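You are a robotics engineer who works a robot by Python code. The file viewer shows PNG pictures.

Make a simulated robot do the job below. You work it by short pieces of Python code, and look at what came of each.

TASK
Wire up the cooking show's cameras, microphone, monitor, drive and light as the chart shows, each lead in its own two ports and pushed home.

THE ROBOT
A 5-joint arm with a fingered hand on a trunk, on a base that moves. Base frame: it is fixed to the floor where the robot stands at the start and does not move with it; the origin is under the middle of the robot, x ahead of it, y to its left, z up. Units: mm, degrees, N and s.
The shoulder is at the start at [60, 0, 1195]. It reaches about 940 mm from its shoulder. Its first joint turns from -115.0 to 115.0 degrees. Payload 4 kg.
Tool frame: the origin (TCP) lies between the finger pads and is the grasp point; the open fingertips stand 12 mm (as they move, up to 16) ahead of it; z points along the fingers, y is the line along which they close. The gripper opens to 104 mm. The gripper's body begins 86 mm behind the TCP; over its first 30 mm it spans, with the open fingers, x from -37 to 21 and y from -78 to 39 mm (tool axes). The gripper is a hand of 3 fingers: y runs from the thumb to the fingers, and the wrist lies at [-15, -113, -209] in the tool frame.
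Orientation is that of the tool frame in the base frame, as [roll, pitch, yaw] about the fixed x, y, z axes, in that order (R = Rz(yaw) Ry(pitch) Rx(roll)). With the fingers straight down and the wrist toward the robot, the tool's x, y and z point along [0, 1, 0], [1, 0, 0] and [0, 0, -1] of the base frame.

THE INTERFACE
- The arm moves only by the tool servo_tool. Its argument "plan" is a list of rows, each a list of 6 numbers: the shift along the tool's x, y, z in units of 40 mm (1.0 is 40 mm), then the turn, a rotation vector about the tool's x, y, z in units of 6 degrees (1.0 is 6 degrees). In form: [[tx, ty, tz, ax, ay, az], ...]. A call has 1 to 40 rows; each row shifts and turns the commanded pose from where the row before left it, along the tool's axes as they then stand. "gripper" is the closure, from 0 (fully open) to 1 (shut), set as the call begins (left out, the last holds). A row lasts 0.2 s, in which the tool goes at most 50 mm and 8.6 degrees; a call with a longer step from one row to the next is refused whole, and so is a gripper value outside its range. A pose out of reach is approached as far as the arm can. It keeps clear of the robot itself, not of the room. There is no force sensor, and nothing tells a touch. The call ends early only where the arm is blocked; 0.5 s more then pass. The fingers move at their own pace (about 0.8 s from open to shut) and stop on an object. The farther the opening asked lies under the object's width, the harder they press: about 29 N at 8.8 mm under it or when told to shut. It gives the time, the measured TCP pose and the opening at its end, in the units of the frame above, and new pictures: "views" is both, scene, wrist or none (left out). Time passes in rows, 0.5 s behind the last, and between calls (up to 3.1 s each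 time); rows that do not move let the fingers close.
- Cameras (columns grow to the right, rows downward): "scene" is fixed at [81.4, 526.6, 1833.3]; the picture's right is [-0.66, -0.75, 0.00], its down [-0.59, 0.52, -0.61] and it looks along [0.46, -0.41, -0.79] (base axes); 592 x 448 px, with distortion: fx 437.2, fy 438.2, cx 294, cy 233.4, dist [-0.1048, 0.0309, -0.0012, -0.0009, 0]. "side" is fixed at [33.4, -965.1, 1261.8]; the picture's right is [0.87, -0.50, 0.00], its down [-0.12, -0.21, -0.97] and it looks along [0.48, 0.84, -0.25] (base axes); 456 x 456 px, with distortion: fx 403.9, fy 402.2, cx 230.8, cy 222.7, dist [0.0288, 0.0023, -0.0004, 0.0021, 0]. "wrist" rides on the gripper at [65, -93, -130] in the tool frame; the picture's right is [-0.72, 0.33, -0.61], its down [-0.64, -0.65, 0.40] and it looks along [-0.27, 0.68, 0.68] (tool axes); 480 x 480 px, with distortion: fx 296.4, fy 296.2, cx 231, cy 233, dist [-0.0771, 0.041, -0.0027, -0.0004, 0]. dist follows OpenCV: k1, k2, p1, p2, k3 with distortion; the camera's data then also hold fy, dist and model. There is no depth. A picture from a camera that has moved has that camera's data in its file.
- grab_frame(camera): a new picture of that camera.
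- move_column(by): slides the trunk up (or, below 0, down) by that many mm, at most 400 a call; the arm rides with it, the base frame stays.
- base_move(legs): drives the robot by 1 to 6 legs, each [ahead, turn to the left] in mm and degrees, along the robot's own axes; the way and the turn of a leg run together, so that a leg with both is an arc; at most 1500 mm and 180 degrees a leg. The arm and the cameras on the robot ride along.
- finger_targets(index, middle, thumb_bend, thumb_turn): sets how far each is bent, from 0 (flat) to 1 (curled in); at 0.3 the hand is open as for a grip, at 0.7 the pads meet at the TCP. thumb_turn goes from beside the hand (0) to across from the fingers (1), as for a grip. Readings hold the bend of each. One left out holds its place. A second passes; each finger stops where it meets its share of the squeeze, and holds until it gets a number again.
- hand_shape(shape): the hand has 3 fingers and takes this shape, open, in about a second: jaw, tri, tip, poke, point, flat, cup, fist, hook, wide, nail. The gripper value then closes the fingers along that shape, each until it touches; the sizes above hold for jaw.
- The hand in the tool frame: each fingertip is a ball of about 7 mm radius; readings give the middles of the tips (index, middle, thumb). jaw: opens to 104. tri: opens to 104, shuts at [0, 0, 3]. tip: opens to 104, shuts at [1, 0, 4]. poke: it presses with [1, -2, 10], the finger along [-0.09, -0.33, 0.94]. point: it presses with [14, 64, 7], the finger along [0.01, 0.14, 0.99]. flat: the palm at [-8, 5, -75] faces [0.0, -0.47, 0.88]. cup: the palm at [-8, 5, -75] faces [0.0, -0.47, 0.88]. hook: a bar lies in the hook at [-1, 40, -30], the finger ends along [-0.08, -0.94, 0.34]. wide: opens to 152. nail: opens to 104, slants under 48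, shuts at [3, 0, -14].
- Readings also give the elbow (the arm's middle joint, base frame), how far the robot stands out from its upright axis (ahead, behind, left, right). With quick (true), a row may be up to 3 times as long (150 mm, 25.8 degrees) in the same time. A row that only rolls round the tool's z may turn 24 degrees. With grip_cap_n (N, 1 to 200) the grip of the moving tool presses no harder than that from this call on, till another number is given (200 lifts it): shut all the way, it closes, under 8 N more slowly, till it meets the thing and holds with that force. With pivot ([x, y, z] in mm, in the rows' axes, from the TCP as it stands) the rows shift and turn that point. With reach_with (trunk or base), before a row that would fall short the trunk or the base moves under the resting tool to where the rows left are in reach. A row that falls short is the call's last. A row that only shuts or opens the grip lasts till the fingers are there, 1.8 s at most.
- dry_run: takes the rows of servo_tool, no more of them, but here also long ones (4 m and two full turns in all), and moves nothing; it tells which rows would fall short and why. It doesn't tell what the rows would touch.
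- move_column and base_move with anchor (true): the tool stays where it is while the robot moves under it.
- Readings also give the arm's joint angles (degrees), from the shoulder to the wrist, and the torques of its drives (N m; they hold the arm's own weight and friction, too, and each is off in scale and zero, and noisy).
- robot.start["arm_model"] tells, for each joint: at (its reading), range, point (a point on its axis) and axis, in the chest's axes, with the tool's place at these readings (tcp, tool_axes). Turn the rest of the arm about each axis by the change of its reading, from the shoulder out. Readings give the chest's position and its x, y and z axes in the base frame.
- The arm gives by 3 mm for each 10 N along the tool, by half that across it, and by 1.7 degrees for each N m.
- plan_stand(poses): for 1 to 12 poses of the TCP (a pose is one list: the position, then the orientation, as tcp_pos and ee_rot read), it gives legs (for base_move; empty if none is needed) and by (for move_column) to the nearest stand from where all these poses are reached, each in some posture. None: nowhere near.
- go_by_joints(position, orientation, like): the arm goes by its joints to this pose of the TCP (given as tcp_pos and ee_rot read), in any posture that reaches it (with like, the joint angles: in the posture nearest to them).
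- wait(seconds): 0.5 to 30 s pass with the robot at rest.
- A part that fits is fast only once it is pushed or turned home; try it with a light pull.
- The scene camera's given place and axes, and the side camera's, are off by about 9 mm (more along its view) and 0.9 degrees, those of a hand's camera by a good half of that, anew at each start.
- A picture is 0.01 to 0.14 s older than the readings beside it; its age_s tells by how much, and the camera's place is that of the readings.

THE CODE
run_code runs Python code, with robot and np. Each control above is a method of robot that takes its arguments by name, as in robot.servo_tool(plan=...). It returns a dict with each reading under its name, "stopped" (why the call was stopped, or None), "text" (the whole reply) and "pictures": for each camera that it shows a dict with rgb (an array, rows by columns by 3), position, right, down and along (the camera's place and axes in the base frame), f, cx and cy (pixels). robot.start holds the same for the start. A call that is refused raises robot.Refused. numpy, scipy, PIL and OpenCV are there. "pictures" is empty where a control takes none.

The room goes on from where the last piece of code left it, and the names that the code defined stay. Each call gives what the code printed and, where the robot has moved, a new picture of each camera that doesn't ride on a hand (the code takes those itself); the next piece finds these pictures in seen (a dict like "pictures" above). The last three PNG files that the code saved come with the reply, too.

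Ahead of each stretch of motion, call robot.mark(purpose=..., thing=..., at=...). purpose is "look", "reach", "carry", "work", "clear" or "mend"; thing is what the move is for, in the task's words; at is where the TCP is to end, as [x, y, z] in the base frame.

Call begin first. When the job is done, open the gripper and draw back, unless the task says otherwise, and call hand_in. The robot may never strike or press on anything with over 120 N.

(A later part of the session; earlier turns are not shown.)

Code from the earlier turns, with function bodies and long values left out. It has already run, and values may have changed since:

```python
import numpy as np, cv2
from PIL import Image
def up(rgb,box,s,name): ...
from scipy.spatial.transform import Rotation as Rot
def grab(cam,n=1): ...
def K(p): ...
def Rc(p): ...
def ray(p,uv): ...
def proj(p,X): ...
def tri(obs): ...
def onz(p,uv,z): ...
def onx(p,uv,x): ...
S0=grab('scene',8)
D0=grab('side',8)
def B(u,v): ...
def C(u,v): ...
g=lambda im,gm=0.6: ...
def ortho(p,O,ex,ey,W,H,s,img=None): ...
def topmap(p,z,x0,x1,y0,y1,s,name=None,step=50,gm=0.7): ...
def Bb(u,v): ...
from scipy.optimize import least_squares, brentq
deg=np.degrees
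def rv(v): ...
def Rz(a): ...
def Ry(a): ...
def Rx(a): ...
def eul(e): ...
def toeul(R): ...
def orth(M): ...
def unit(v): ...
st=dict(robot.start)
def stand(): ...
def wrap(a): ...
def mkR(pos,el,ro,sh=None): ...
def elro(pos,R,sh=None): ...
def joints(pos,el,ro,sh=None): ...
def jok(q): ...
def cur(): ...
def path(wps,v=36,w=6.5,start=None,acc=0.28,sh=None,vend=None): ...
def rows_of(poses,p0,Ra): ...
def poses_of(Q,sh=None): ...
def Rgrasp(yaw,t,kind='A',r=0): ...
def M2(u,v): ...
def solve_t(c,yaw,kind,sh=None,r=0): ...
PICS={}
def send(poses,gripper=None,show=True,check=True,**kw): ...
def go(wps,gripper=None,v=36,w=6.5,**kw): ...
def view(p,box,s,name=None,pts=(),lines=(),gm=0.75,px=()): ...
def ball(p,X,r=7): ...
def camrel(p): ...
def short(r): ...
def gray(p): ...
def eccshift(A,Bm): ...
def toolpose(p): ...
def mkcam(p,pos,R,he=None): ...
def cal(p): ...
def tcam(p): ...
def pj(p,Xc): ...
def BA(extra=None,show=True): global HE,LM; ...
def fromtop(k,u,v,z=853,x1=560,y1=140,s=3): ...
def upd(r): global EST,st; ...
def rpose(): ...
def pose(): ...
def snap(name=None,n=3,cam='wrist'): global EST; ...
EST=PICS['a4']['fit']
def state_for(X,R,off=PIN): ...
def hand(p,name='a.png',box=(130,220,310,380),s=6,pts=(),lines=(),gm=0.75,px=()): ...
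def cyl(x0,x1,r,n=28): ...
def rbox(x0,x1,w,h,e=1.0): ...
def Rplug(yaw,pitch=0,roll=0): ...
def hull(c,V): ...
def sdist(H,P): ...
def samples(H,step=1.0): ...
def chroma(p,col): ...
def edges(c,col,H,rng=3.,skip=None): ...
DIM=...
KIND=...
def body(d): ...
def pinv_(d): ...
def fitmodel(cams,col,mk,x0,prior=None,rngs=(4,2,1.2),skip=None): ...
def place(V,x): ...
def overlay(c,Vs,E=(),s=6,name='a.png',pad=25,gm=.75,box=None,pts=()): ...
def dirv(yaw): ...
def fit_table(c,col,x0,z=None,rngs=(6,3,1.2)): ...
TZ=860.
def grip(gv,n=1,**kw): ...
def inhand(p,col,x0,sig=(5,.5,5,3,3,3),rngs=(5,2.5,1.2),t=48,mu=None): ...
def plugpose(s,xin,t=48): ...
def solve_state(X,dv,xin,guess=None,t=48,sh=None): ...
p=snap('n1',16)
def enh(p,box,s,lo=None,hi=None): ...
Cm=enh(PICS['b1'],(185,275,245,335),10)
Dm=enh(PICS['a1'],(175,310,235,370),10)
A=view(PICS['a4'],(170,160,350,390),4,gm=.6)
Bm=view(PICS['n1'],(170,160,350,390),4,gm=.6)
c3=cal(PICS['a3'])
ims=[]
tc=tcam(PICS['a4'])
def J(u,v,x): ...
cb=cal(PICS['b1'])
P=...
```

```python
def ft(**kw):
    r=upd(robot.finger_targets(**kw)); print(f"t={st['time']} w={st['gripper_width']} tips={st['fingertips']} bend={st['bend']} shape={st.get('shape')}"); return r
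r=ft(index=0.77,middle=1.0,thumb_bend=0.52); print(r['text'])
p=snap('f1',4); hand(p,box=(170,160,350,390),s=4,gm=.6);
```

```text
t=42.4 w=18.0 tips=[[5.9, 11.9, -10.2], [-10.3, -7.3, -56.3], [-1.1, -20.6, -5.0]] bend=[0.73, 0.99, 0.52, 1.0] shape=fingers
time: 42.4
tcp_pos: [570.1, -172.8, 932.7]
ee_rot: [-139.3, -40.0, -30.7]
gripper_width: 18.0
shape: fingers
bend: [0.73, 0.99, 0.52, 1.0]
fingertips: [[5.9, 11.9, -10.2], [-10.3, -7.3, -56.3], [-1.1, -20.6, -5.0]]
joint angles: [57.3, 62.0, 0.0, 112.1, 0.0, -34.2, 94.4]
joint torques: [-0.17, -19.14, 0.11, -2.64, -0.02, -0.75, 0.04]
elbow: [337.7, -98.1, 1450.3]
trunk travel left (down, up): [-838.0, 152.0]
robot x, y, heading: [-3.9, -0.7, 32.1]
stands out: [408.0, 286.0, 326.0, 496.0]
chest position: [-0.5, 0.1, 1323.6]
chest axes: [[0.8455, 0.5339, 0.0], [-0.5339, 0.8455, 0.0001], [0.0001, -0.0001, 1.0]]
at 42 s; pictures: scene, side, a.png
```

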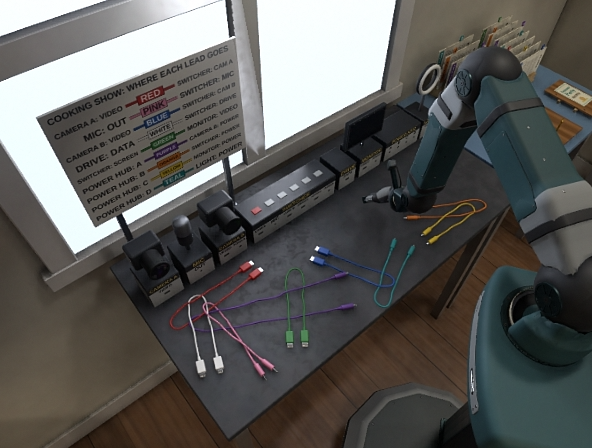

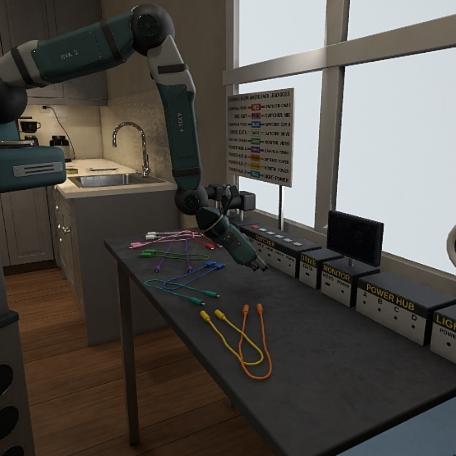

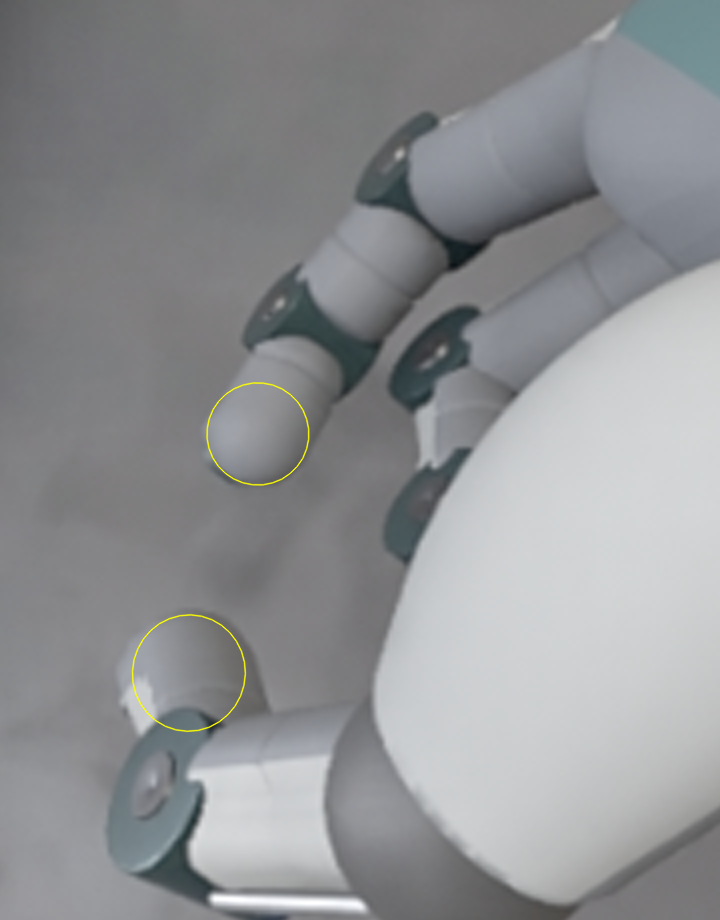

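```python
p=snap('f2',4); A=hand(p,None,box=(170,160,350,390),s=4,gm=.6)
r=robot.dry_run(plan=[[0]*6]); print(r['text'])
import re
def tips_now():
    t=robot.dry_run(plan=[[0]*6])['text']; return np.array(eval(t.split('frame): ')[1].split('\n')[0]))
P,R=pose(); print((tips_now()-P)@R)
Image.fromarray(A).save('a.png')
```

```text
every row is in reach
fingertips at the last pose, as now bent (base frame): [[566.0, -188.0, 937.0], [521.0, -180.0, 963.0], [566.0, -156.0, 946.0]]
[[  6.    11.56  -9.68]
 [-10.05  -7.13 -56.14]
 [ -0.71 -20.65  -4.95]]
at 42 s; pictures: scene, side, a.png
```

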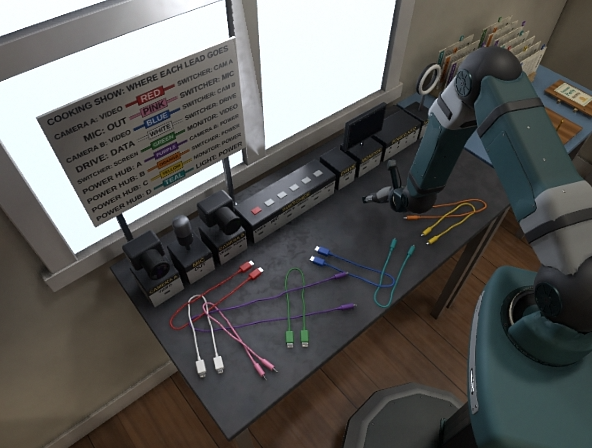

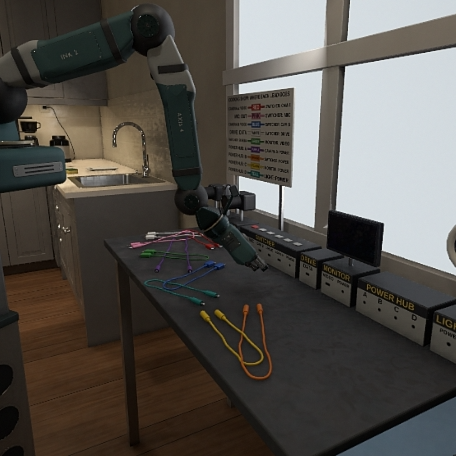

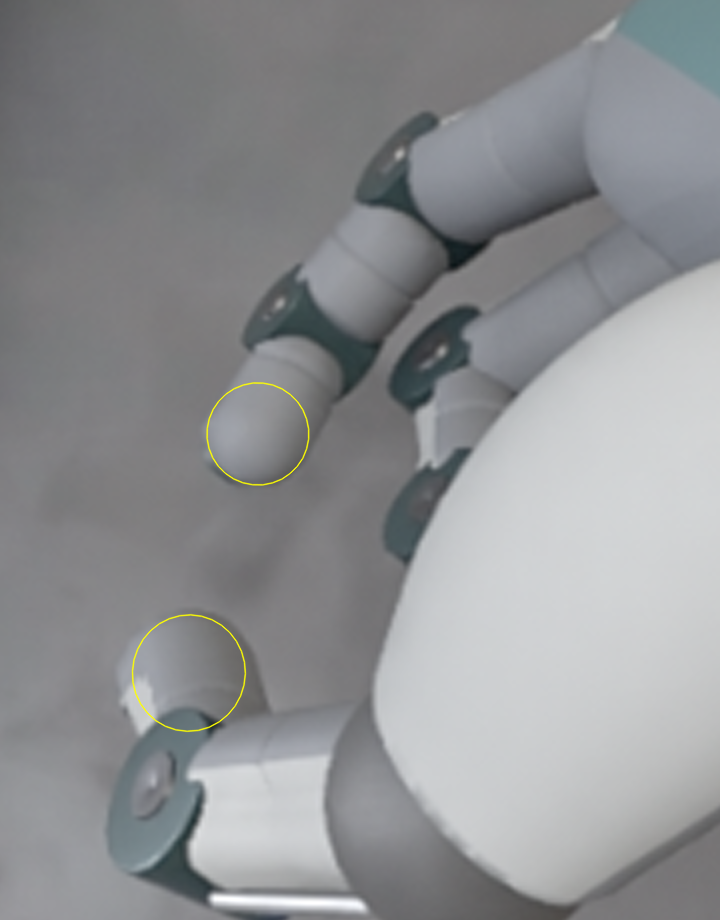

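```python
r=ft(index=0.77,middle=1.0,thumb_bend=0.50)
p=snap('f3',4); hand(p,box=(170,160,350,390),s=4,gm=.6);
```

```text
t=43.7 w=17.6 tips=[[5.9, 0.4, -9.5], [-9.6, -7.3, -57.4], [-7.4, -27.8, 0.2]] bend=[0.76, 1.0, 0.5, 1.0] shape=fingers
at 44 s; pictures: scene, side, a.png
```

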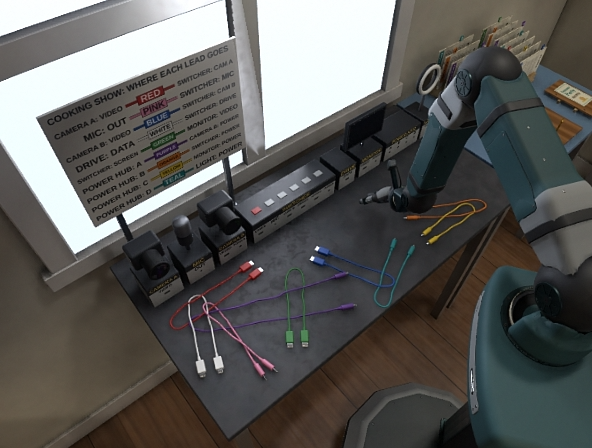

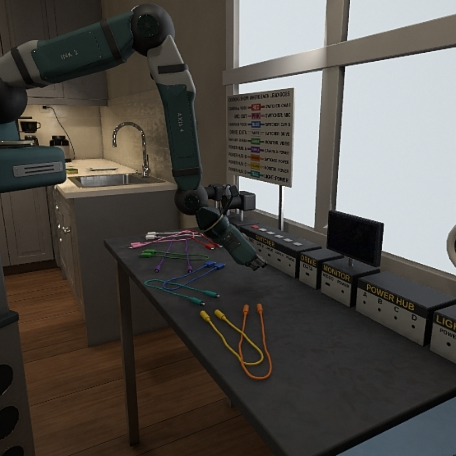

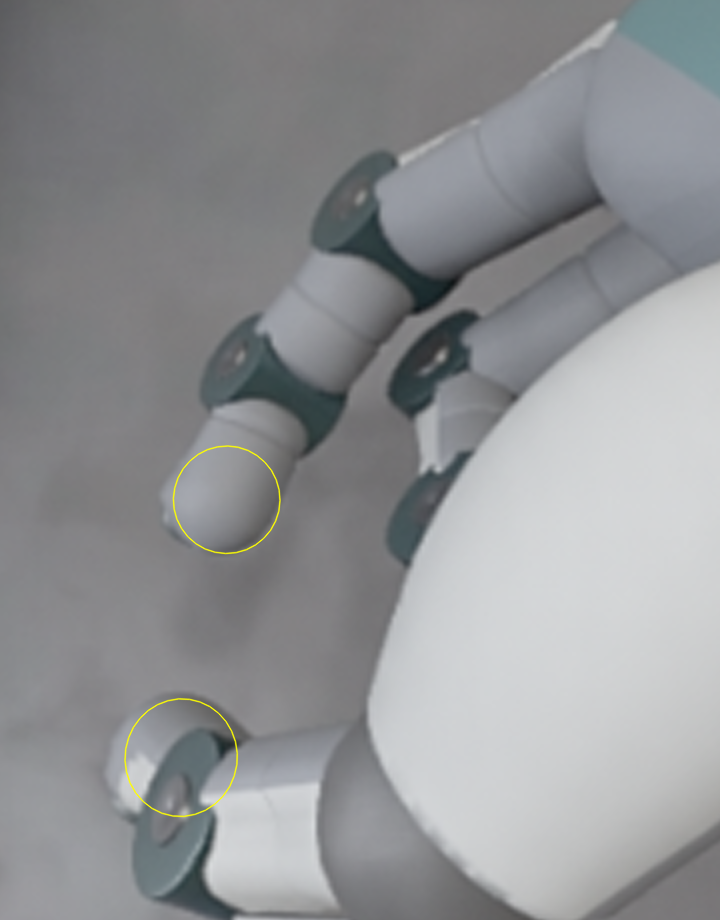

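```python
tc=tcam(PICS['f3']); print('idx DIP',J(235,360,14),'PIP',J(352,200,15),' thumb IP',J(170,808,3),'mid PIP',J(432,360,-1))
def RH(yaw,t,m,kind='A',r=0): return Rgrasp(yaw,t,kind,r)@Rx(m)
def near_state(X,Rd,off,yaw,wts=(1,1,10),guess=None,sh=None):
    """reachable state with the tool point off at X; weights on roll, pitch, yaw about a plug that points along yaw"""
    F=Rz(yaw)
    def f(s):
        R=mkR(s[:3],s[3],s[4],sh); return np.r_[(s[:3]+R@off-X)*10,(F.T@deg(Rot.from_matrix(R@Rd.T).as_rotvec()))*wts]
    if guess is None: e=elro(X-Rd@off,Rd,sh); guess=np.r_[X-Rd@off,e[0],e[1]]
    s=least_squares(f,guess); x=s.x; x[4]=wrap(x[4]); return x,s.fun[3:]/wts
OFF=np.array([6,-10.5,-4.])
s,e=near_state(np.array([497,-300,950.]),RH(65,0,37),OFF,65); print(s,e,joints(s[:3],*s[3:]))
robot.mark(purpose='reach',thing='orange lead, first plug',at=[497,-300,868])
s[3]=90
r=go([[540,-220,965,65,60],s],grip_cap_n=200)
r=upd(robot.base_move(legs=[[0,-122],[270,0],[0,60]],anchor=True)); short(r)
r=ft(index=0.77,middle=1.0,thumb_bend=0.57,thumb_turn=0.95)
p=snap('c1',4); hand(p,box=(0,0,480,480),s=2);
```

```text
idx DIP [ 14.   18.7 -11.1] PIP [ 15.   42.6 -26.8]  thumb IP [  3.  -42.7 -20.4] mid PIP [ -1.   19.7 -34.7]
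[ 499.88 -307.96  940.49   90.01  -12.82] [-0. -0. -0.] [ 70.08  69.43  67.2   43.39 -12.82 619.38]
t=48.1 n=20 tcp=[ 500.6 -307.8  939.6] err=[ 0.72  0.16 -0.89] rot=[ 0.    0.01 -0.3 ] w=14.8 tips=[4.3, -8.0, -7.9],[-7.6, -32.7, 2.1] q=[70.2, 69.3, 0.0, 67.5, 0.0, 43.1, -12.6]
{'time': 79.6, 'tcp_pos': [500.1, -307.9, 940.5], 'ee_rot': [-142.8, 0.0, 65.2], 'joint angles': [-23.4, 54.5, 0.0, 103.4, 0.0, 22.2, 20.0], 'robot x, y, heading': [4.9, -269.6, -28.1], 'chest position': [9.0, -267.8, 1323.5], 'stands out': [544.0, 286.0, 326.0, 326.0]} [  61.85 -296.21 1323.49  -28.26]
t=80.5 w=7.4 tips=[[4.3, -8.0, -7.9], [-9.6, -7.3, -57.4], [7.2, -26.9, 3.3]] bend=[0.77, 1.0, 0.55, 0.97] shape=fingers
at 81 s; pictures: scene, side, a.png
```

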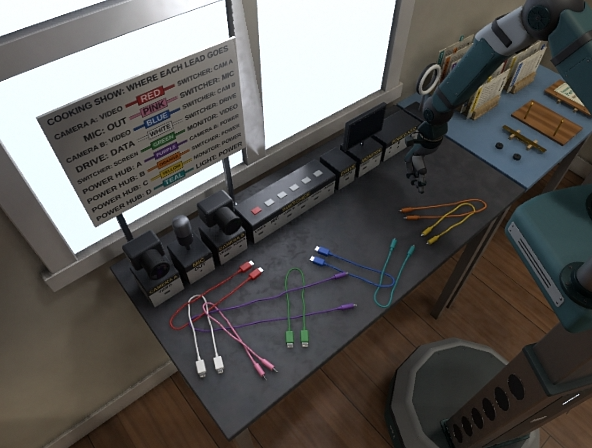

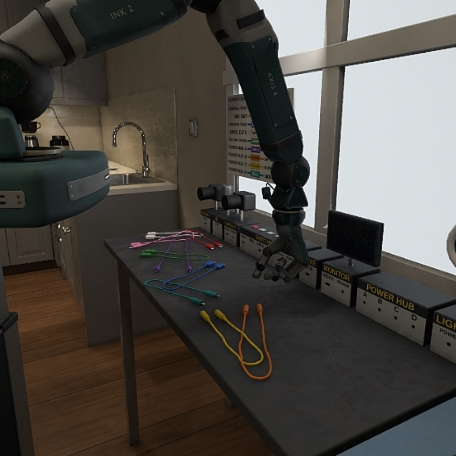

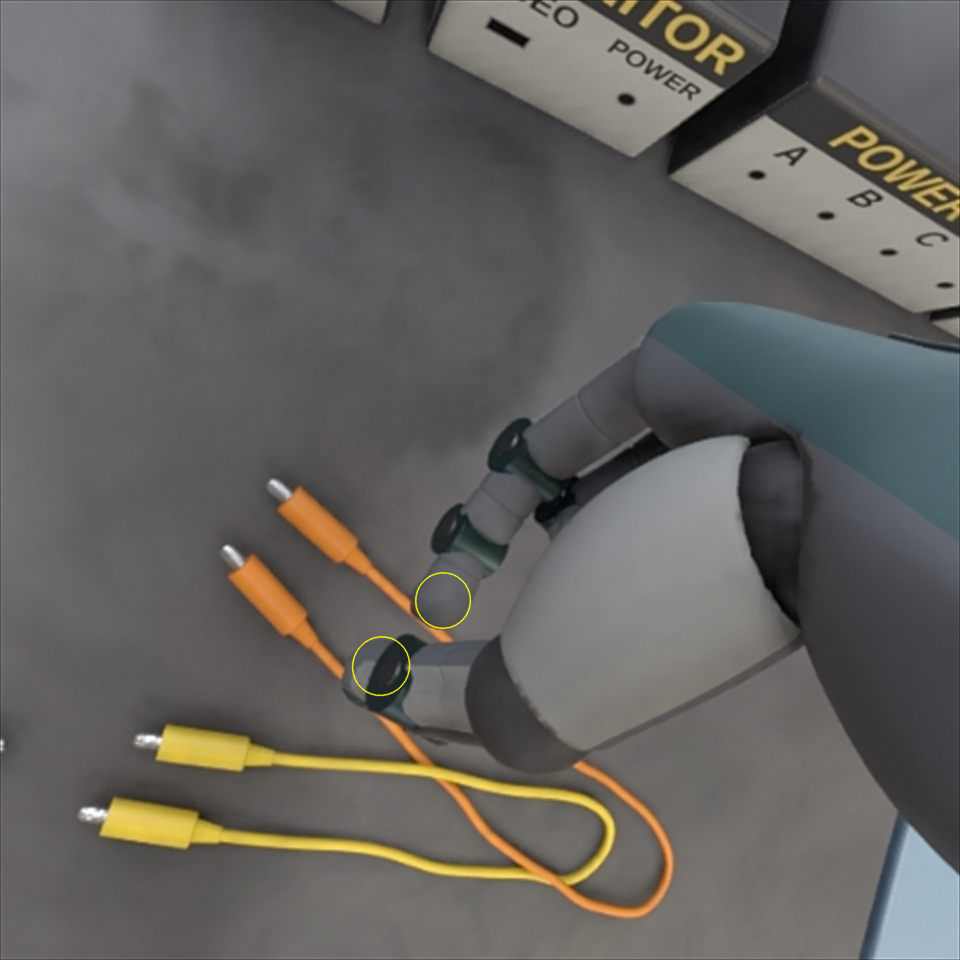

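```python
p=snap('c2',6); c=cal(p); T=c['P']+p['tips']@c['R'].T
D=snap('d4',12,'side'); A=view(D,(240,215,320,295),10,gm=0.55,pts=T)
Bm=hand(p,None,box=(150,190,310,390),s=4,gm=.6); Image.fromarray(np.hstack([A,Bm])).save('a.png')
print((tips_now()-c['P'])@c['R'])
def guess_from_px(c,front,rear,z=None):
    z=TZ+6 if z is None else z
    a,b=onz(c,front,z),onz(c,rear,z); return [a[0],a[1],deg(np.arctan2(*(a-b)[[1,0]]))]
for col,f_,r_ in (('orange',(144,249),(175,275)),('orange',(119,283),(148,313)),('yellow',(80,371),(124,376)),('yellow',(52,408),(98,414))):
    x,E,res,sd=fit_table(c,col,guess_from_px(c,f_,r_)); print(col,x,res)
```

```text
[[  4.46  -8.07  -7.45]
 [-10.33  -7.71 -56.64]
 [  6.46 -27.31   3.36]]
orange [ 505.96 -263.77  866.     61.47    0.      0.  ] [0.02]
orange [ 477.16 -253.7   866.     54.38    0.      0.  ] [0.03]
yellow [ 405.99 -242.02  866.     89.21    0.      0.  ] [0.08]
yellow [ 375.65 -230.46  866.     85.      0.      0.  ] [0.13]
at 81 s; pictures: scene, side, a.png
```

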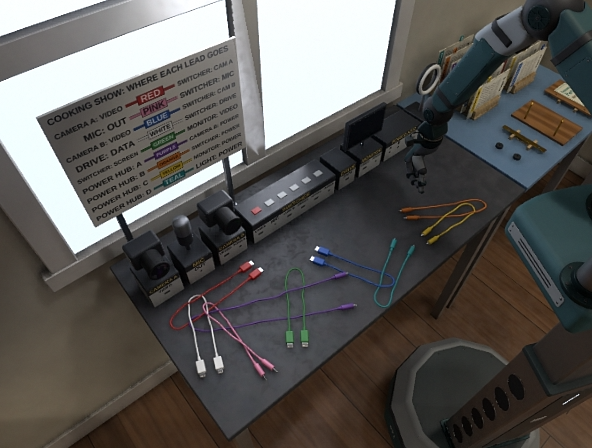

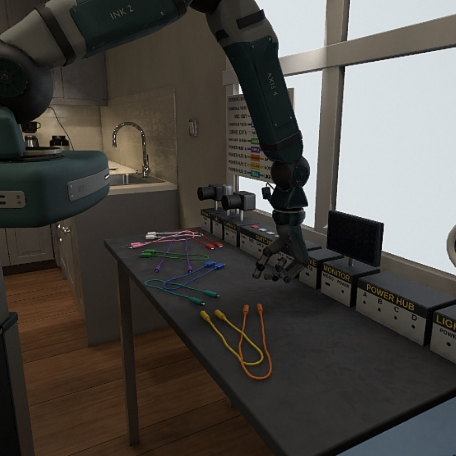

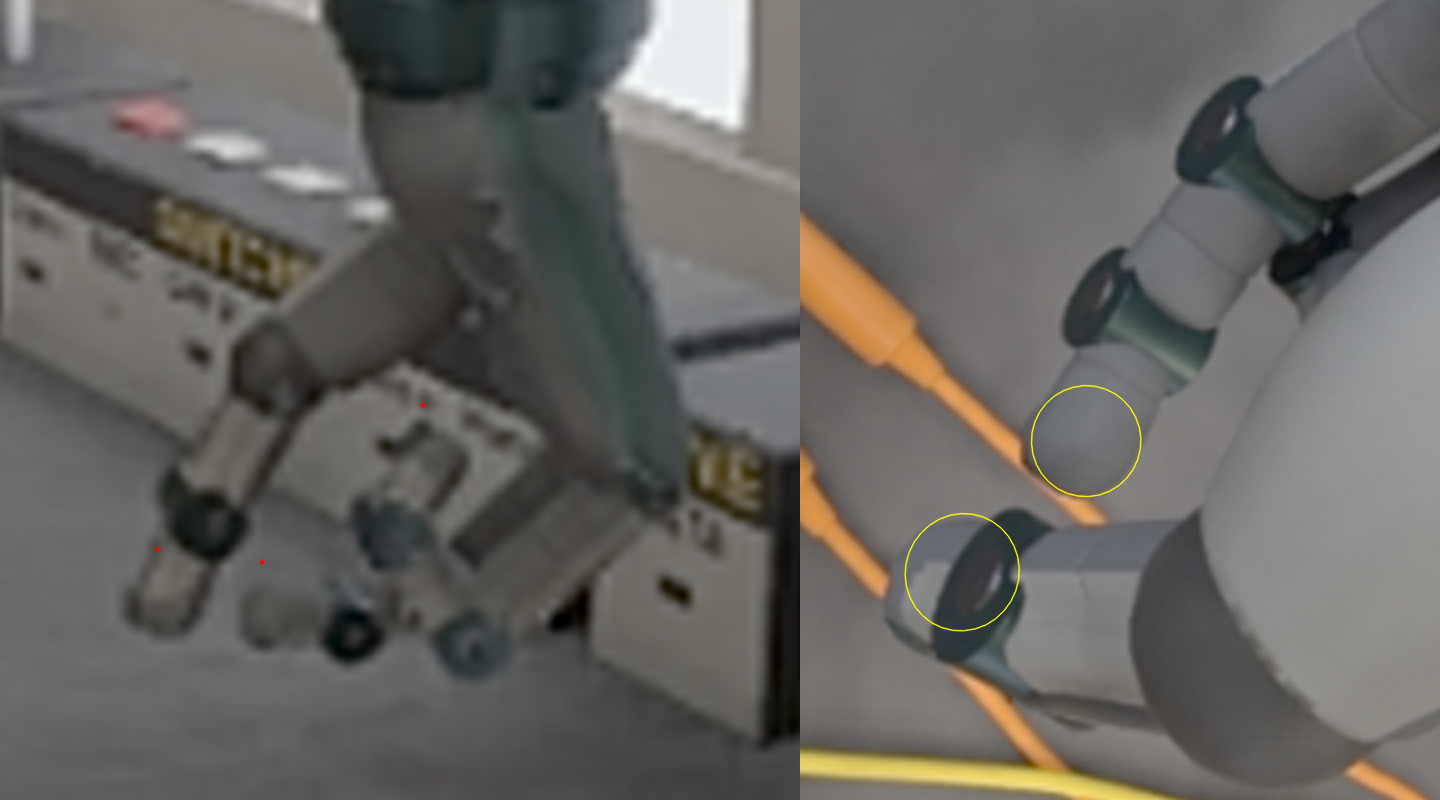

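```python
robot.mark(purpose='reach',thing='orange lead, first plug',at=[497,-280,868])
r=ft(index=0.785,thumb_bend=0.42,thumb_turn=0.96)
xo=np.array([505.96,-263.77,866,61.47,0,0])
X=xo[:3]-17*dirv(xo[3])+[0,0,20]
s,e=near_state(X,RH(xo[3],0,37),np.array([5,-21,-5.]),xo[3]); print(s,e)
r=go([s],v=22); print(st['bend'],st['fingertips'])
p=snap('c3',4); c=cal(p); x,E,res,sd=fit_table(c,'orange',xo[[0,1,3]]); print(x,res)
D=snap('d5',12,'side'); A=view(D,(235,255,315,335),10,gm=0.55)
Bm=hand(p,None,box=(140,210,300,410),s=4,gm=.6); Image.fromarray(np.hstack([A,Bm])).save('a.png')
```

```text
t=81.4 w=23.4 tips=[[4.7, -8.1, -10.0], [-9.6, -7.3, -57.4], [6.3, -44.9, 3.1]] bend=[0.78, 1.0, 0.46, 0.96] shape=fingers
[ 507.54 -289.67  869.37   90.01   25.65] [-0.  0.  0.]
t=83.2 n=7 tcp=[ 506.2 -290.7  869.3] err=[-1.34 -1.03 -0.07] rot=[ 0.   -0.   -0.07] w=23.5 tips=[4.7, -8.1, -10.0],[6.3, -44.9, 3.1] q=[-25.5, 65.6, 0.0, 96.3, 0.0, 18.1, 25.8]
[0.78, 1.0, 0.46, 0.96] [[4.7, -8.1, -10.0], [-9.6, -7.3, -57.4], [6.3, -44.9, 3.1]]
[ 505.72 -265.64  866.     61.18    0.      0.  ] [0.23]
at 83 s; pictures: scene, side, a.png
```

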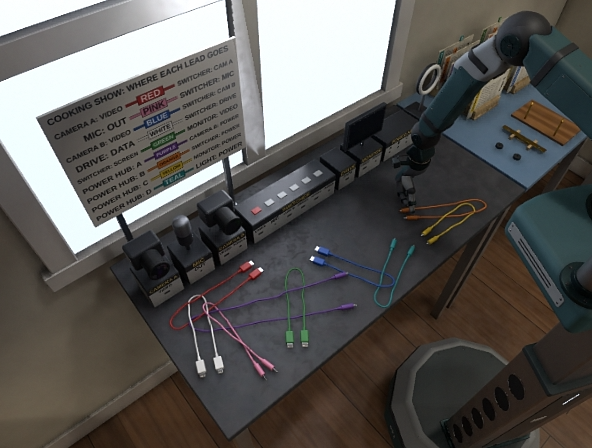

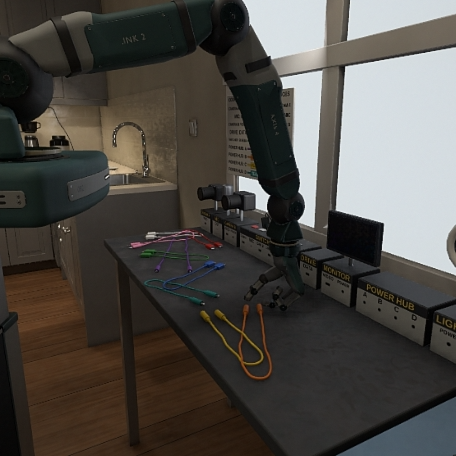

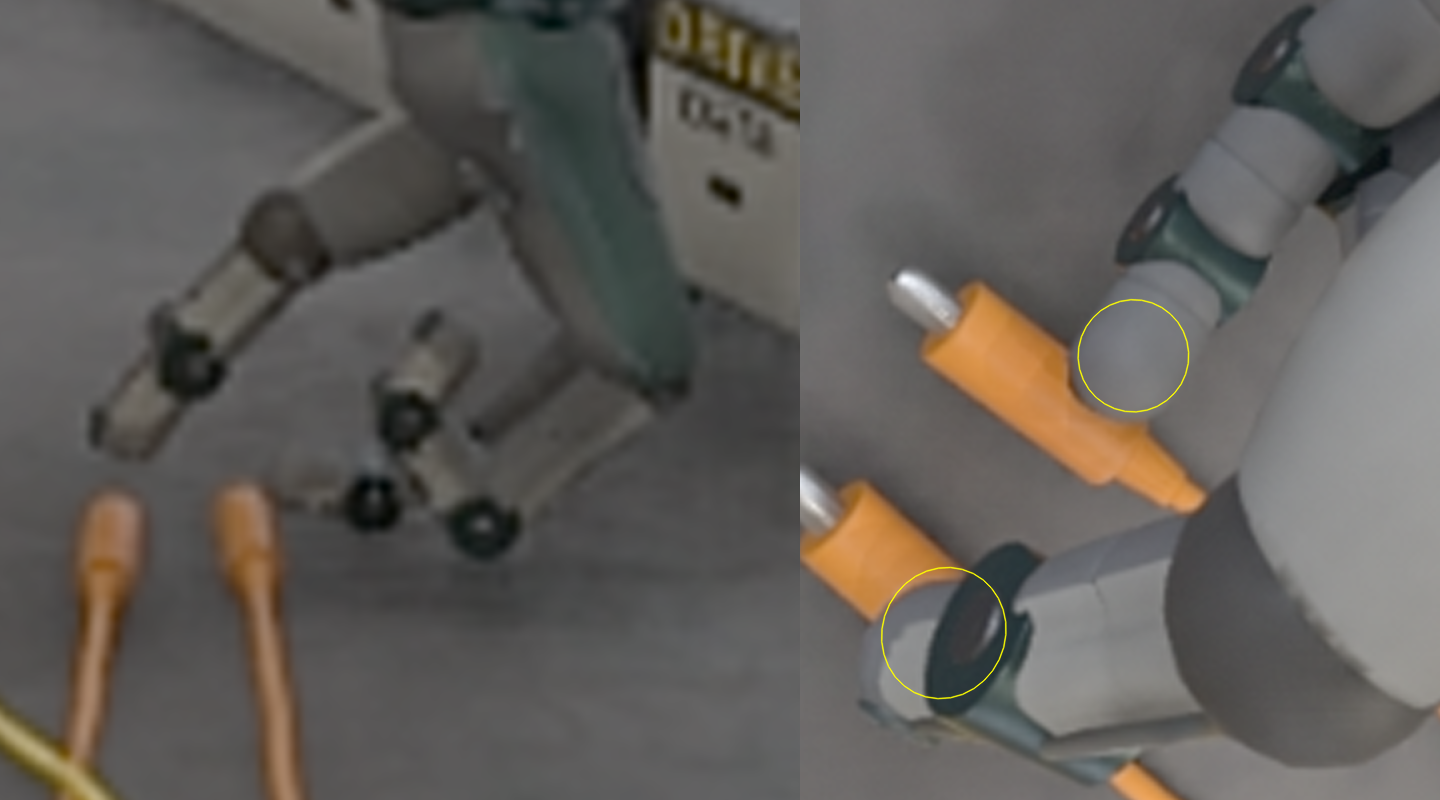

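```python
P_keep=EST
r=ft(thumb_bend=0.49); EST=P_keep
IDX=np.array([4.7,-9.3,-9.8]); M=33
left=lambda yaw: dirv(yaw+90)
X=np.r_[x[:2],TZ+7.5]-17*dirv(x[3])-14*left(x[3])
s,e=near_state(X,RH(x[3],2,M),IDX,x[3],wts=(5,1,10)); print(s,e); tq=np.array(st['joint torques'])
r=go([s],v=9,grip_cap_n=12); print(tq,st['joint torques'])
p=snap('c4',4); c=cal(p); x4,E,res,sd=fit_table(c,'orange',x[[0,1,3]]); print(x4,res,'idx',c['P']+c['R']@IDX)
D=snap('d6',12,'side'); A=view(D,(235,265,315,345),10,gm=0.55)
Bm=hand(p,None,box=(140,210,300,410),s=4,gm=.6); Image.fromarray(np.hstack([A,Bm])).save('a.png')
```

```text
t=84.1 w=15.1 tips=[[4.7, -8.1, -10.0], [-9.6, -7.3, -57.4], [6.4, -36.0, 2.6]] bend=[0.78, 1.0, 0.55, 0.97] shape=fingers
[ 509.9  -292.2   854.07   85.57   25.7 ] [-0.    0.08 -0.  ]
t=85.6 n=5 tcp=[ 510.9 -293.9  856.6] err=[ 1.   -1.7   2.53] rot=[ 0.01 -0.35 -0.19] w=13.8 tips=[5.6, -11.0, -9.9],[6.4, -36.0, 2.6] q=[-25.1, 66.4, 0.0, 98.5, 0.0, 10.4, 25.8]
[ -0.3  -20.18   0.18  -3.42  -0.01  -0.03   0.04] [-0.71, -18.45, 0.26, -2.44, -0.01, -0.28, 0.06]
[ 505.52 -264.95  866.     62.41    0.      0.  ] [0.31] idx [ 510.02 -288.79  869.69]
at 86 s; pictures: scene, side, a.png
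```

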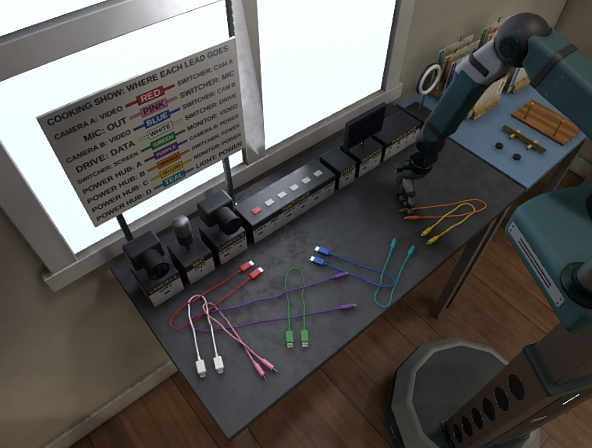

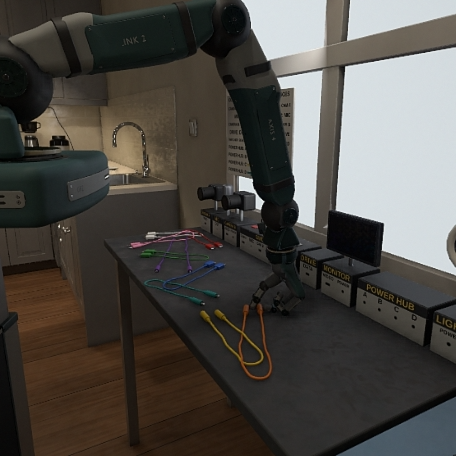

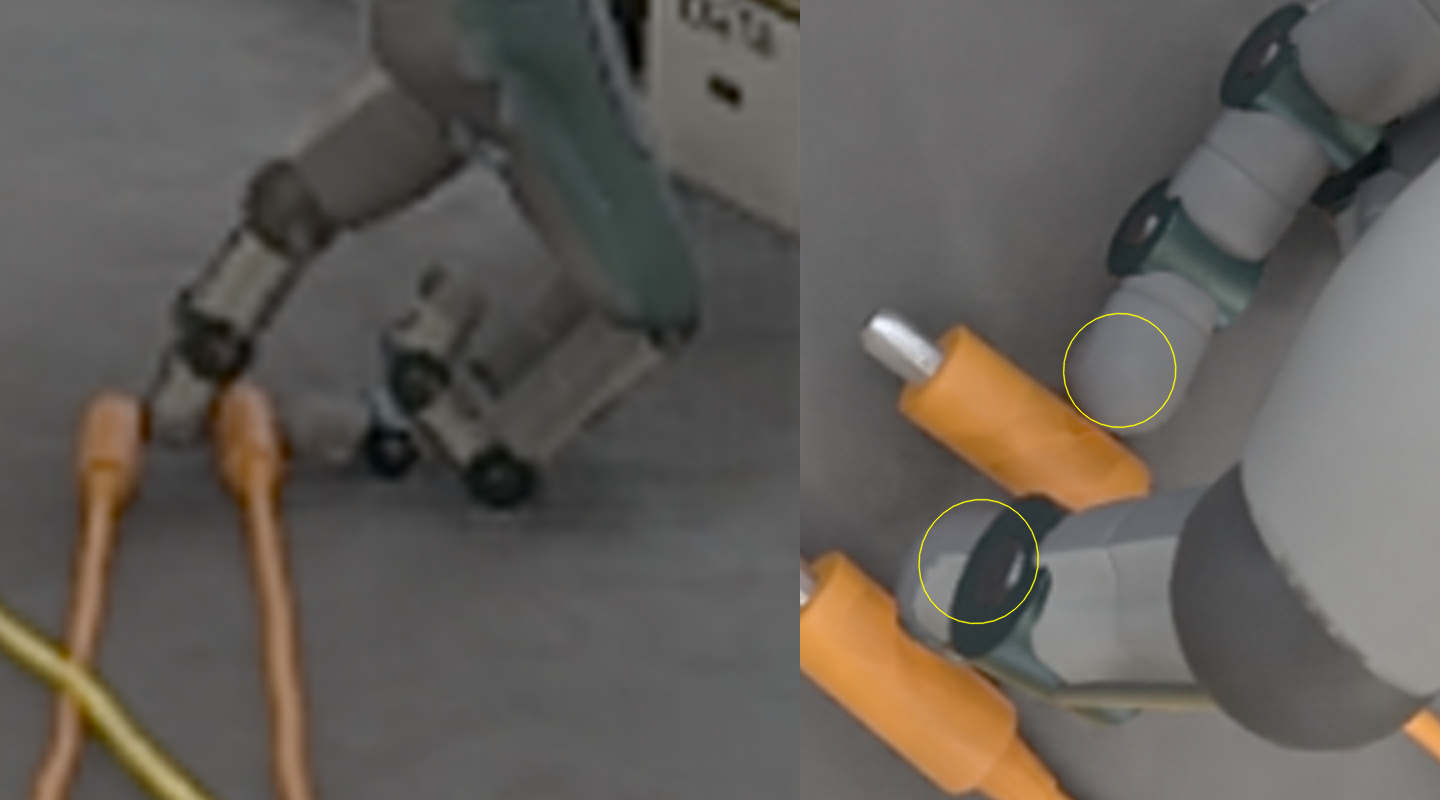

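```python
r=ft(thumb_bend=0.72); print(st['joint torques'])
p=snap('c5',4); A=hand(p,None,box=(150,240,270,380),s=5,gm=.6); D=snap('d7',8,'side'); A2=view(D,(240,285,300,325),10,gm=0.55)
robot.mark(purpose='carry',thing='orange lead to POWER HUB B',at=[650,-460,900])
s=cur(); s[2]+=22; r=go([s],v=8); print(st['joint torques'],st['bend'])
p=snap('c6',4); Bm=hand(p,None,box=(150,240,270,380),s=5,gm=.6); D=snap('d8',8,'side'); B2=view(D,(240,275,300,315),10,gm=0.55)
Image.fromarray(np.vstack([np.hstack([A,Bm]),np.hstack([A2,B2])])).save('a.png')
```

```text
t=86.7 w=9.1 tips=[[4.7, -8.7, -9.6], [-9.6, -7.3, -57.4], [2.8, -28.7, 6.5]] bend=[0.77, 1.0, 0.7, 0.99] shape=fingers
[-0.52, -17.31, 0.21, -3.5, -0.01, -0.99, 0.11]
t=88.5 n=7 tcp=[ 511.2 -290.7  876.9] err=[ 1.96  2.32 -3.04] rot=[0.03 0.2  0.09] w=5.2 tips=[7.8, 0.9, -2.3],[3.9, -18.4, 4.7] q=[-25.2, 63.2, 0.0, 100.6, 0.0, 11.6, 25.9]
[-0.53, -19.6, 0.11, -3.47, -0.05, -0.13, 0.08] [0.74, 1.0, 0.64, 0.99]
at 89 s; pictures: scene, side, a.png
```

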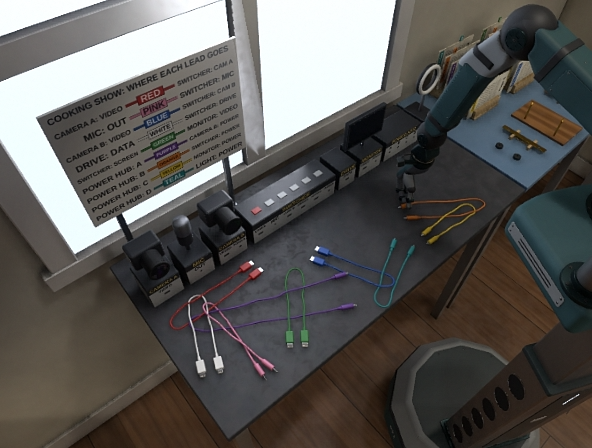

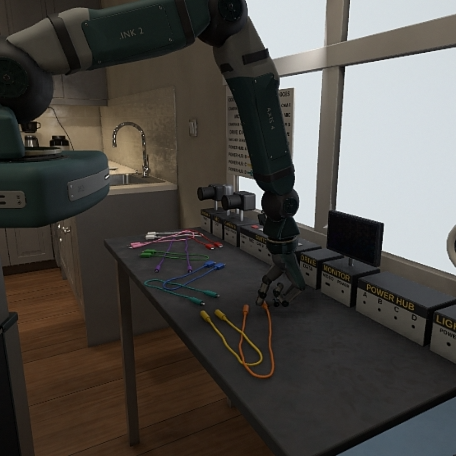

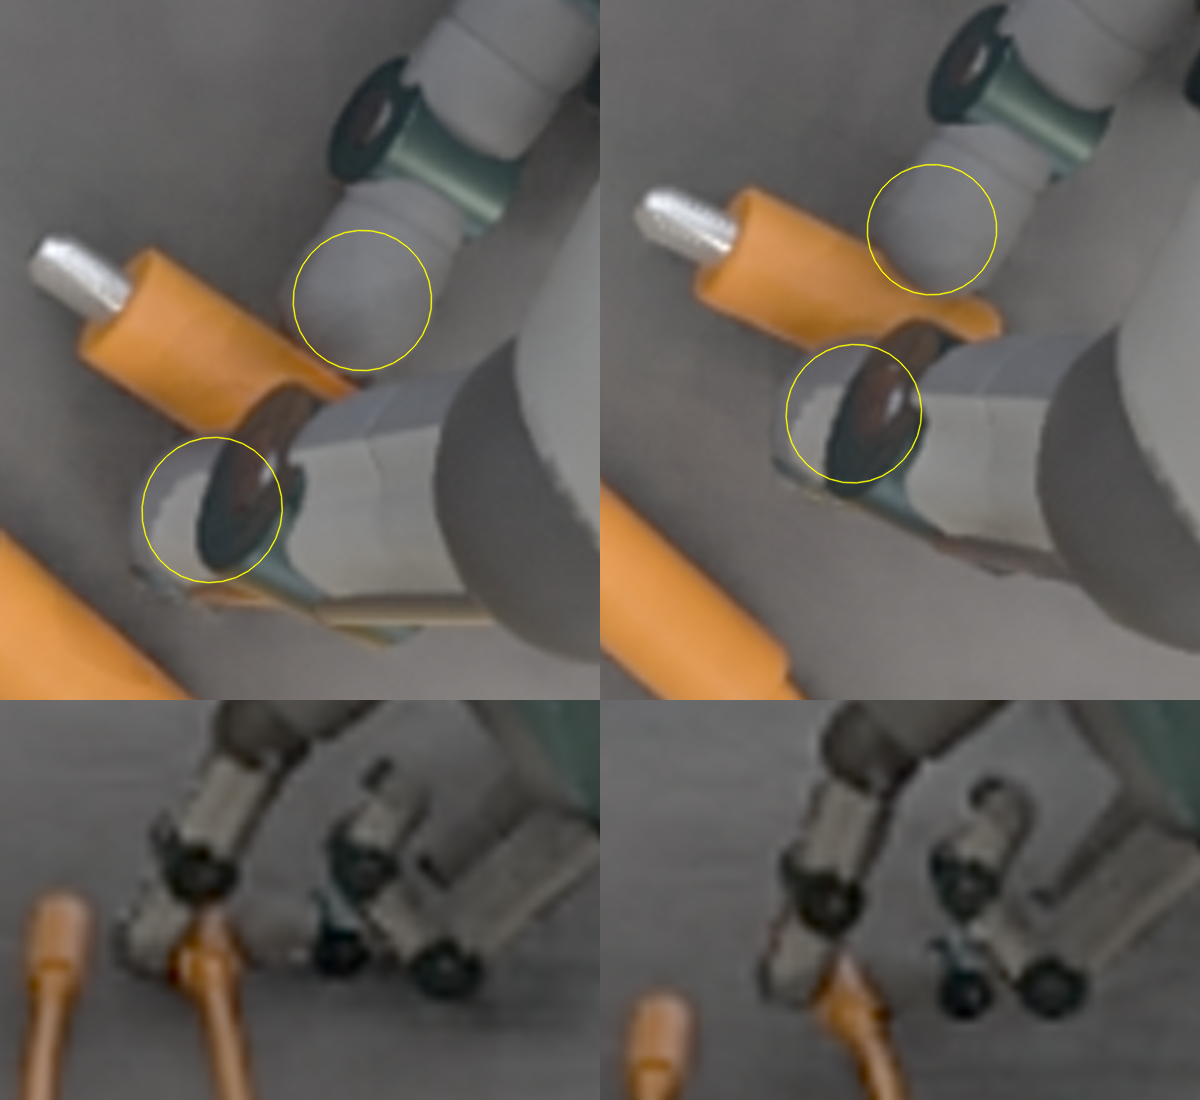

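```python
p=snap('c7',4); A=hand(p,None,box=(150,240,270,380),s=5,gm=.6)
r=upd(robot.wait(seconds=3)); print(st['time'],st['gripper_width'],st['fingertips'],st['bend'],st['tcp_pos'])
p=snap('c8',4); Bm=hand(p,None,box=(150,240,270,380),s=5,gm=.6)
Image.fromarray(np.hstack([A,Bm])).save('a.png')
print(toolpose(PICS['c7'])[0],toolpose(p)[0])
```

```text
91.5 5.2 [[7.8, 0.9, -2.3], [-9.6, -7.3, -57.4], [3.9, -18.4, 4.7]] [0.74, 1.0, 0.64, 0.99] [511.3, -290.6, 876.8]
[ 510.98 -292.35  877.14] [ 511.08 -292.26  877.04]
at 92 s; pictures: scene, side, a.png
```

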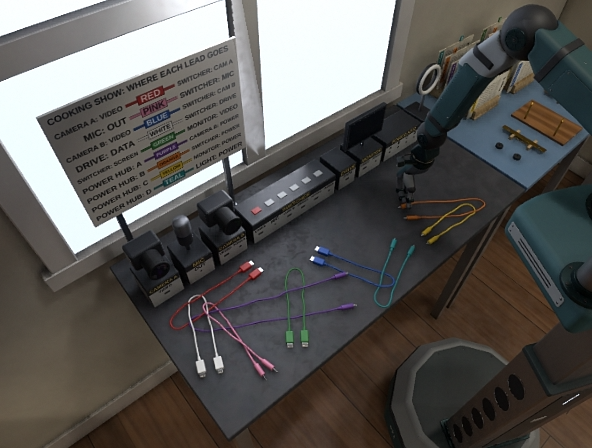

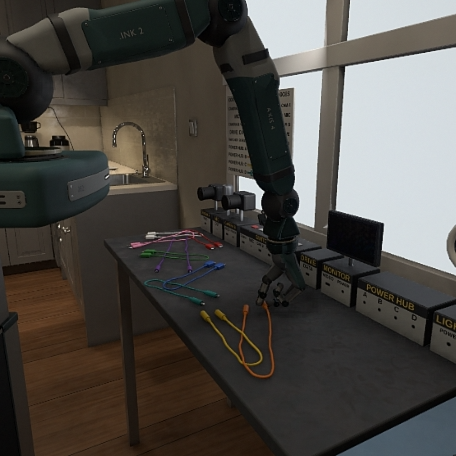

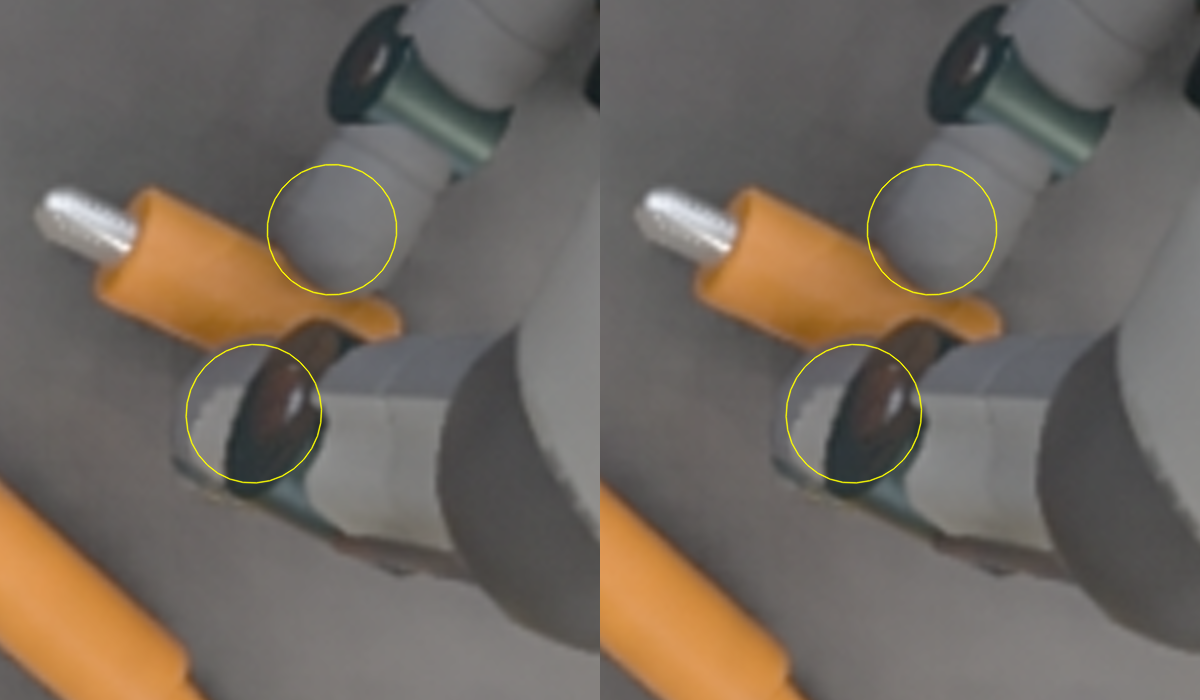

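```python
def inh(p,col,x0,G,sig=(5,5,5,10,10,1),rngs=(5,2.5,1.2),mu=None,extra=None,skip=None):
    c=tcam(p); V=body(DIM[KIND[col]]); x0=np.array(x0,float); mu=x0 if mu is None else np.array(mu,float)
    pr=(lambda x:(x-mu)/sig) if extra is None else (lambda x:np.r_[(x-mu)/sig,extra(x)])
    return fitmodel([c],col,lambda x:place(V,x)@G.T,x0,prior=pr,rngs=rngs,skip=skip)
G33=RH(0,0,33).T
print('tips in grip frame',(PICS['c8']['tips']@G33).round(1))
tc=tcam(PICS['c8']); 
def on_gplane(uv,G,z):
    o,d=ray(tc,uv); o,d=G.T@o,G.T@d; return o+d*(z-o[2])/d[2]
a=on_gplane((150+122/5,240+245/5),G33,2); b=on_gplane((150+380/5,240+350/5),G33,2); print(a,b)
ims=[]
for pit in (0,15,-15):
    x0=[*a,deg(np.arctan2(*(a-b)[[1,0]])),pit,0]
    xx,sd,E,res=inh(PICS['c8'],'orange',x0,G33,sig=(9,9,5,20,20,1)); print(xx,sd,res)
V=[place(body(DIM['barrel']),xx)@G33.T,place(pinv_(DIM['barrel']),xx)@G33.T]
A=overlay(tc,V,E[0],s=8,name=None,box=np.array([150,255,250,335]))
D=snap('d9',16,'side'); Bm=view(D,(245,290,285,322),20,gm=.55); Image.fromarray(np.hstack([A,Bm])).save('a.png')
```

```text
tips in grip frame [[  7.8  -2.    1.4]
 [ -9.6 -25.1  52.1]
 [  3.9  18.    6.1]]
[24.76 12.79  2.  ] [-5.42  5.04  2.  ]
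[ 25.46  12.55   0.53  11.67 -12.95  -0.02] [0.25 0.07 0.79 0.36 2.69 1.  ] [0.36]
[ 25.42  12.55   0.56  11.69 -12.96  -0.03] [0.26 0.07 0.81 0.35 2.65 1.  ] [0.3]
[ 25.48  12.54   0.63  11.64 -12.95  -0.03] [0.27 0.07 0.83 0.36 2.78 1.  ] [0.32]
at 92 s; pictures: a.png
```

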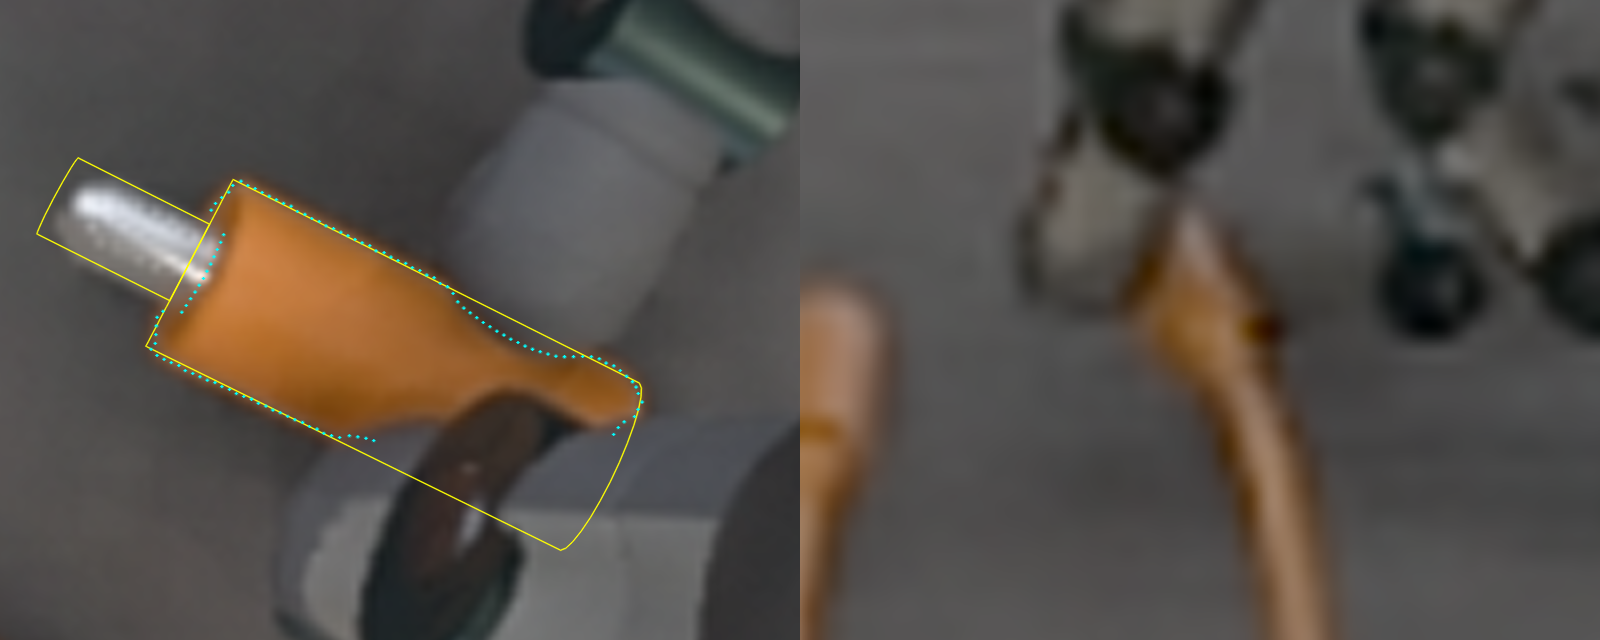

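```python
tp=PICS['c8']['tips']; ax=G33@Rplug(11.7,0)[:,0]; cl=unit(tp[0]-tp[2]); yl=unit(-cl+ax*(cl@ax)); Gc=np.array([ax,yl,np.cross(ax,yl)]).T
PC=G33@np.array([6,8.5,1.5]); print(Gc,PC)
def level_state(X,tau,Gc,PC,r=0,yaw0=10,guess=None):
    """state with the pinch at X, the hand tilted back by tau; the yaw follows from the arm's plane"""
    f=lambda y: elro(X-(Rplug(y,tau,r)@Gc.T)@PC,Rplug(y,tau,r)@Gc.T)[2]
    y=least_squares(lambda v:[f(v[0])],[yaw0]).x[0]; R=Rplug(y,tau,r)@Gc.T; e=elro(X-R@PC,R); return np.r_[X-R@PC,e[0],e[1]],y
X=np.array([565,-390,TZ+7.5])
sE,yE=level_state(X,40,Gc,PC); print(sE,yE)
ss=[]
for tau,dz in ((3,16),(12,3),(24,0.5)):
    s,e=near_state(X+[0,0,dz],Rplug(yE,tau)@Gc.T,PC,yE,wts=(1,3,5),guess=sE); print(s,e); ss.append(s)
mid=np.array([[-14,23,-35],[-10,-7,-57],[10,13,-15]]); R=mkR(sE[:3],*sE[3:]); print(sE[:3]+mid@R.T)
```

```text
[[ 0.98 -0.2   0.05]
 [-0.17 -0.92 -0.35]
 [ 0.11  0.33 -0.94]] [ 6.   -7.95  3.37]
[ 560.44 -398.17  862.7    47.95   82.43] 9.892314871964363
[ 558.73 -398.12  881.2    86.83   76.94] [15.38 -0.8   0.07]
[ 558.87 -398.01  867.53   77.49   79.04] [11.57 -0.58  0.14]
[ 559.33 -397.98  864.15   64.94   81.09] [ 6.7  -0.33  0.15]
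[[ 534.13 -433.32  867.37]
 [ 515.97 -416.68  895.53]
 [ 561.86 -417.17  874.14]]
at 92 s; pictures: none, as the robot has not moved
```

```python
X=np.array([565,-390,TZ+7.7])
sE,yE=level_state(X,38,Gc,PC,r=-6); print(sE,yE); ss=[]
for tau,dz in ((2,17),(10,3),(24,0.3)):
    s,e=near_state(X+[0,0,dz],Rplug(yE,tau,-6)@Gc.T,PC,yE,wts=(1,3,5),guess=sE); ss.append(s); R=mkR(s[:3],*s[3:]); print(s,e,(s[:3]+mid@R.T)[:,2])
ss[0][:2]-=[8,-10]
r=go(ss+[sE],v=22,w=5.5); print(st['joint torques'],st['bend'])
p=snap('c9',4); hand(p,box=(0,100,330,400),s=3.5);
```

```text
[ 561.18 -398.94  863.71   47.34   74.96] 19.021351786487077
[ 560.09 -399.03  882.48   86.85   67.72] [20.94 -1.56  0.15] [896.69 932.24 887.55]
[ 560.05 -398.9   868.08   78.28   70.24] [16.25 -1.18  0.22] [881.94 916.84 875.4 ]
[ 560.38 -398.82  864.61   63.02   73.42] [ 8.3  -0.6   0.22] [876.21 908.31 875.18]
t=96.2 n=21 tcp=[ 559.  -398.8  863.9] err=[-2.18  0.14  0.19] rot=[-0.18 -0.04  0.22] w=4.6 tips=[7.5, 3.4, -2.3],[6.8, -15.7, 2.0] q=[-12.6, 72.5, 0.0, 112.0, 0.0, -47.3, 74.7]
[-0.73, -17.27, 0.19, -0.71, -0.03, -0.46, 0.06] [0.73, 1.0, 0.65, 0.98]
at 96 s; pictures: scene, side, a.png
```

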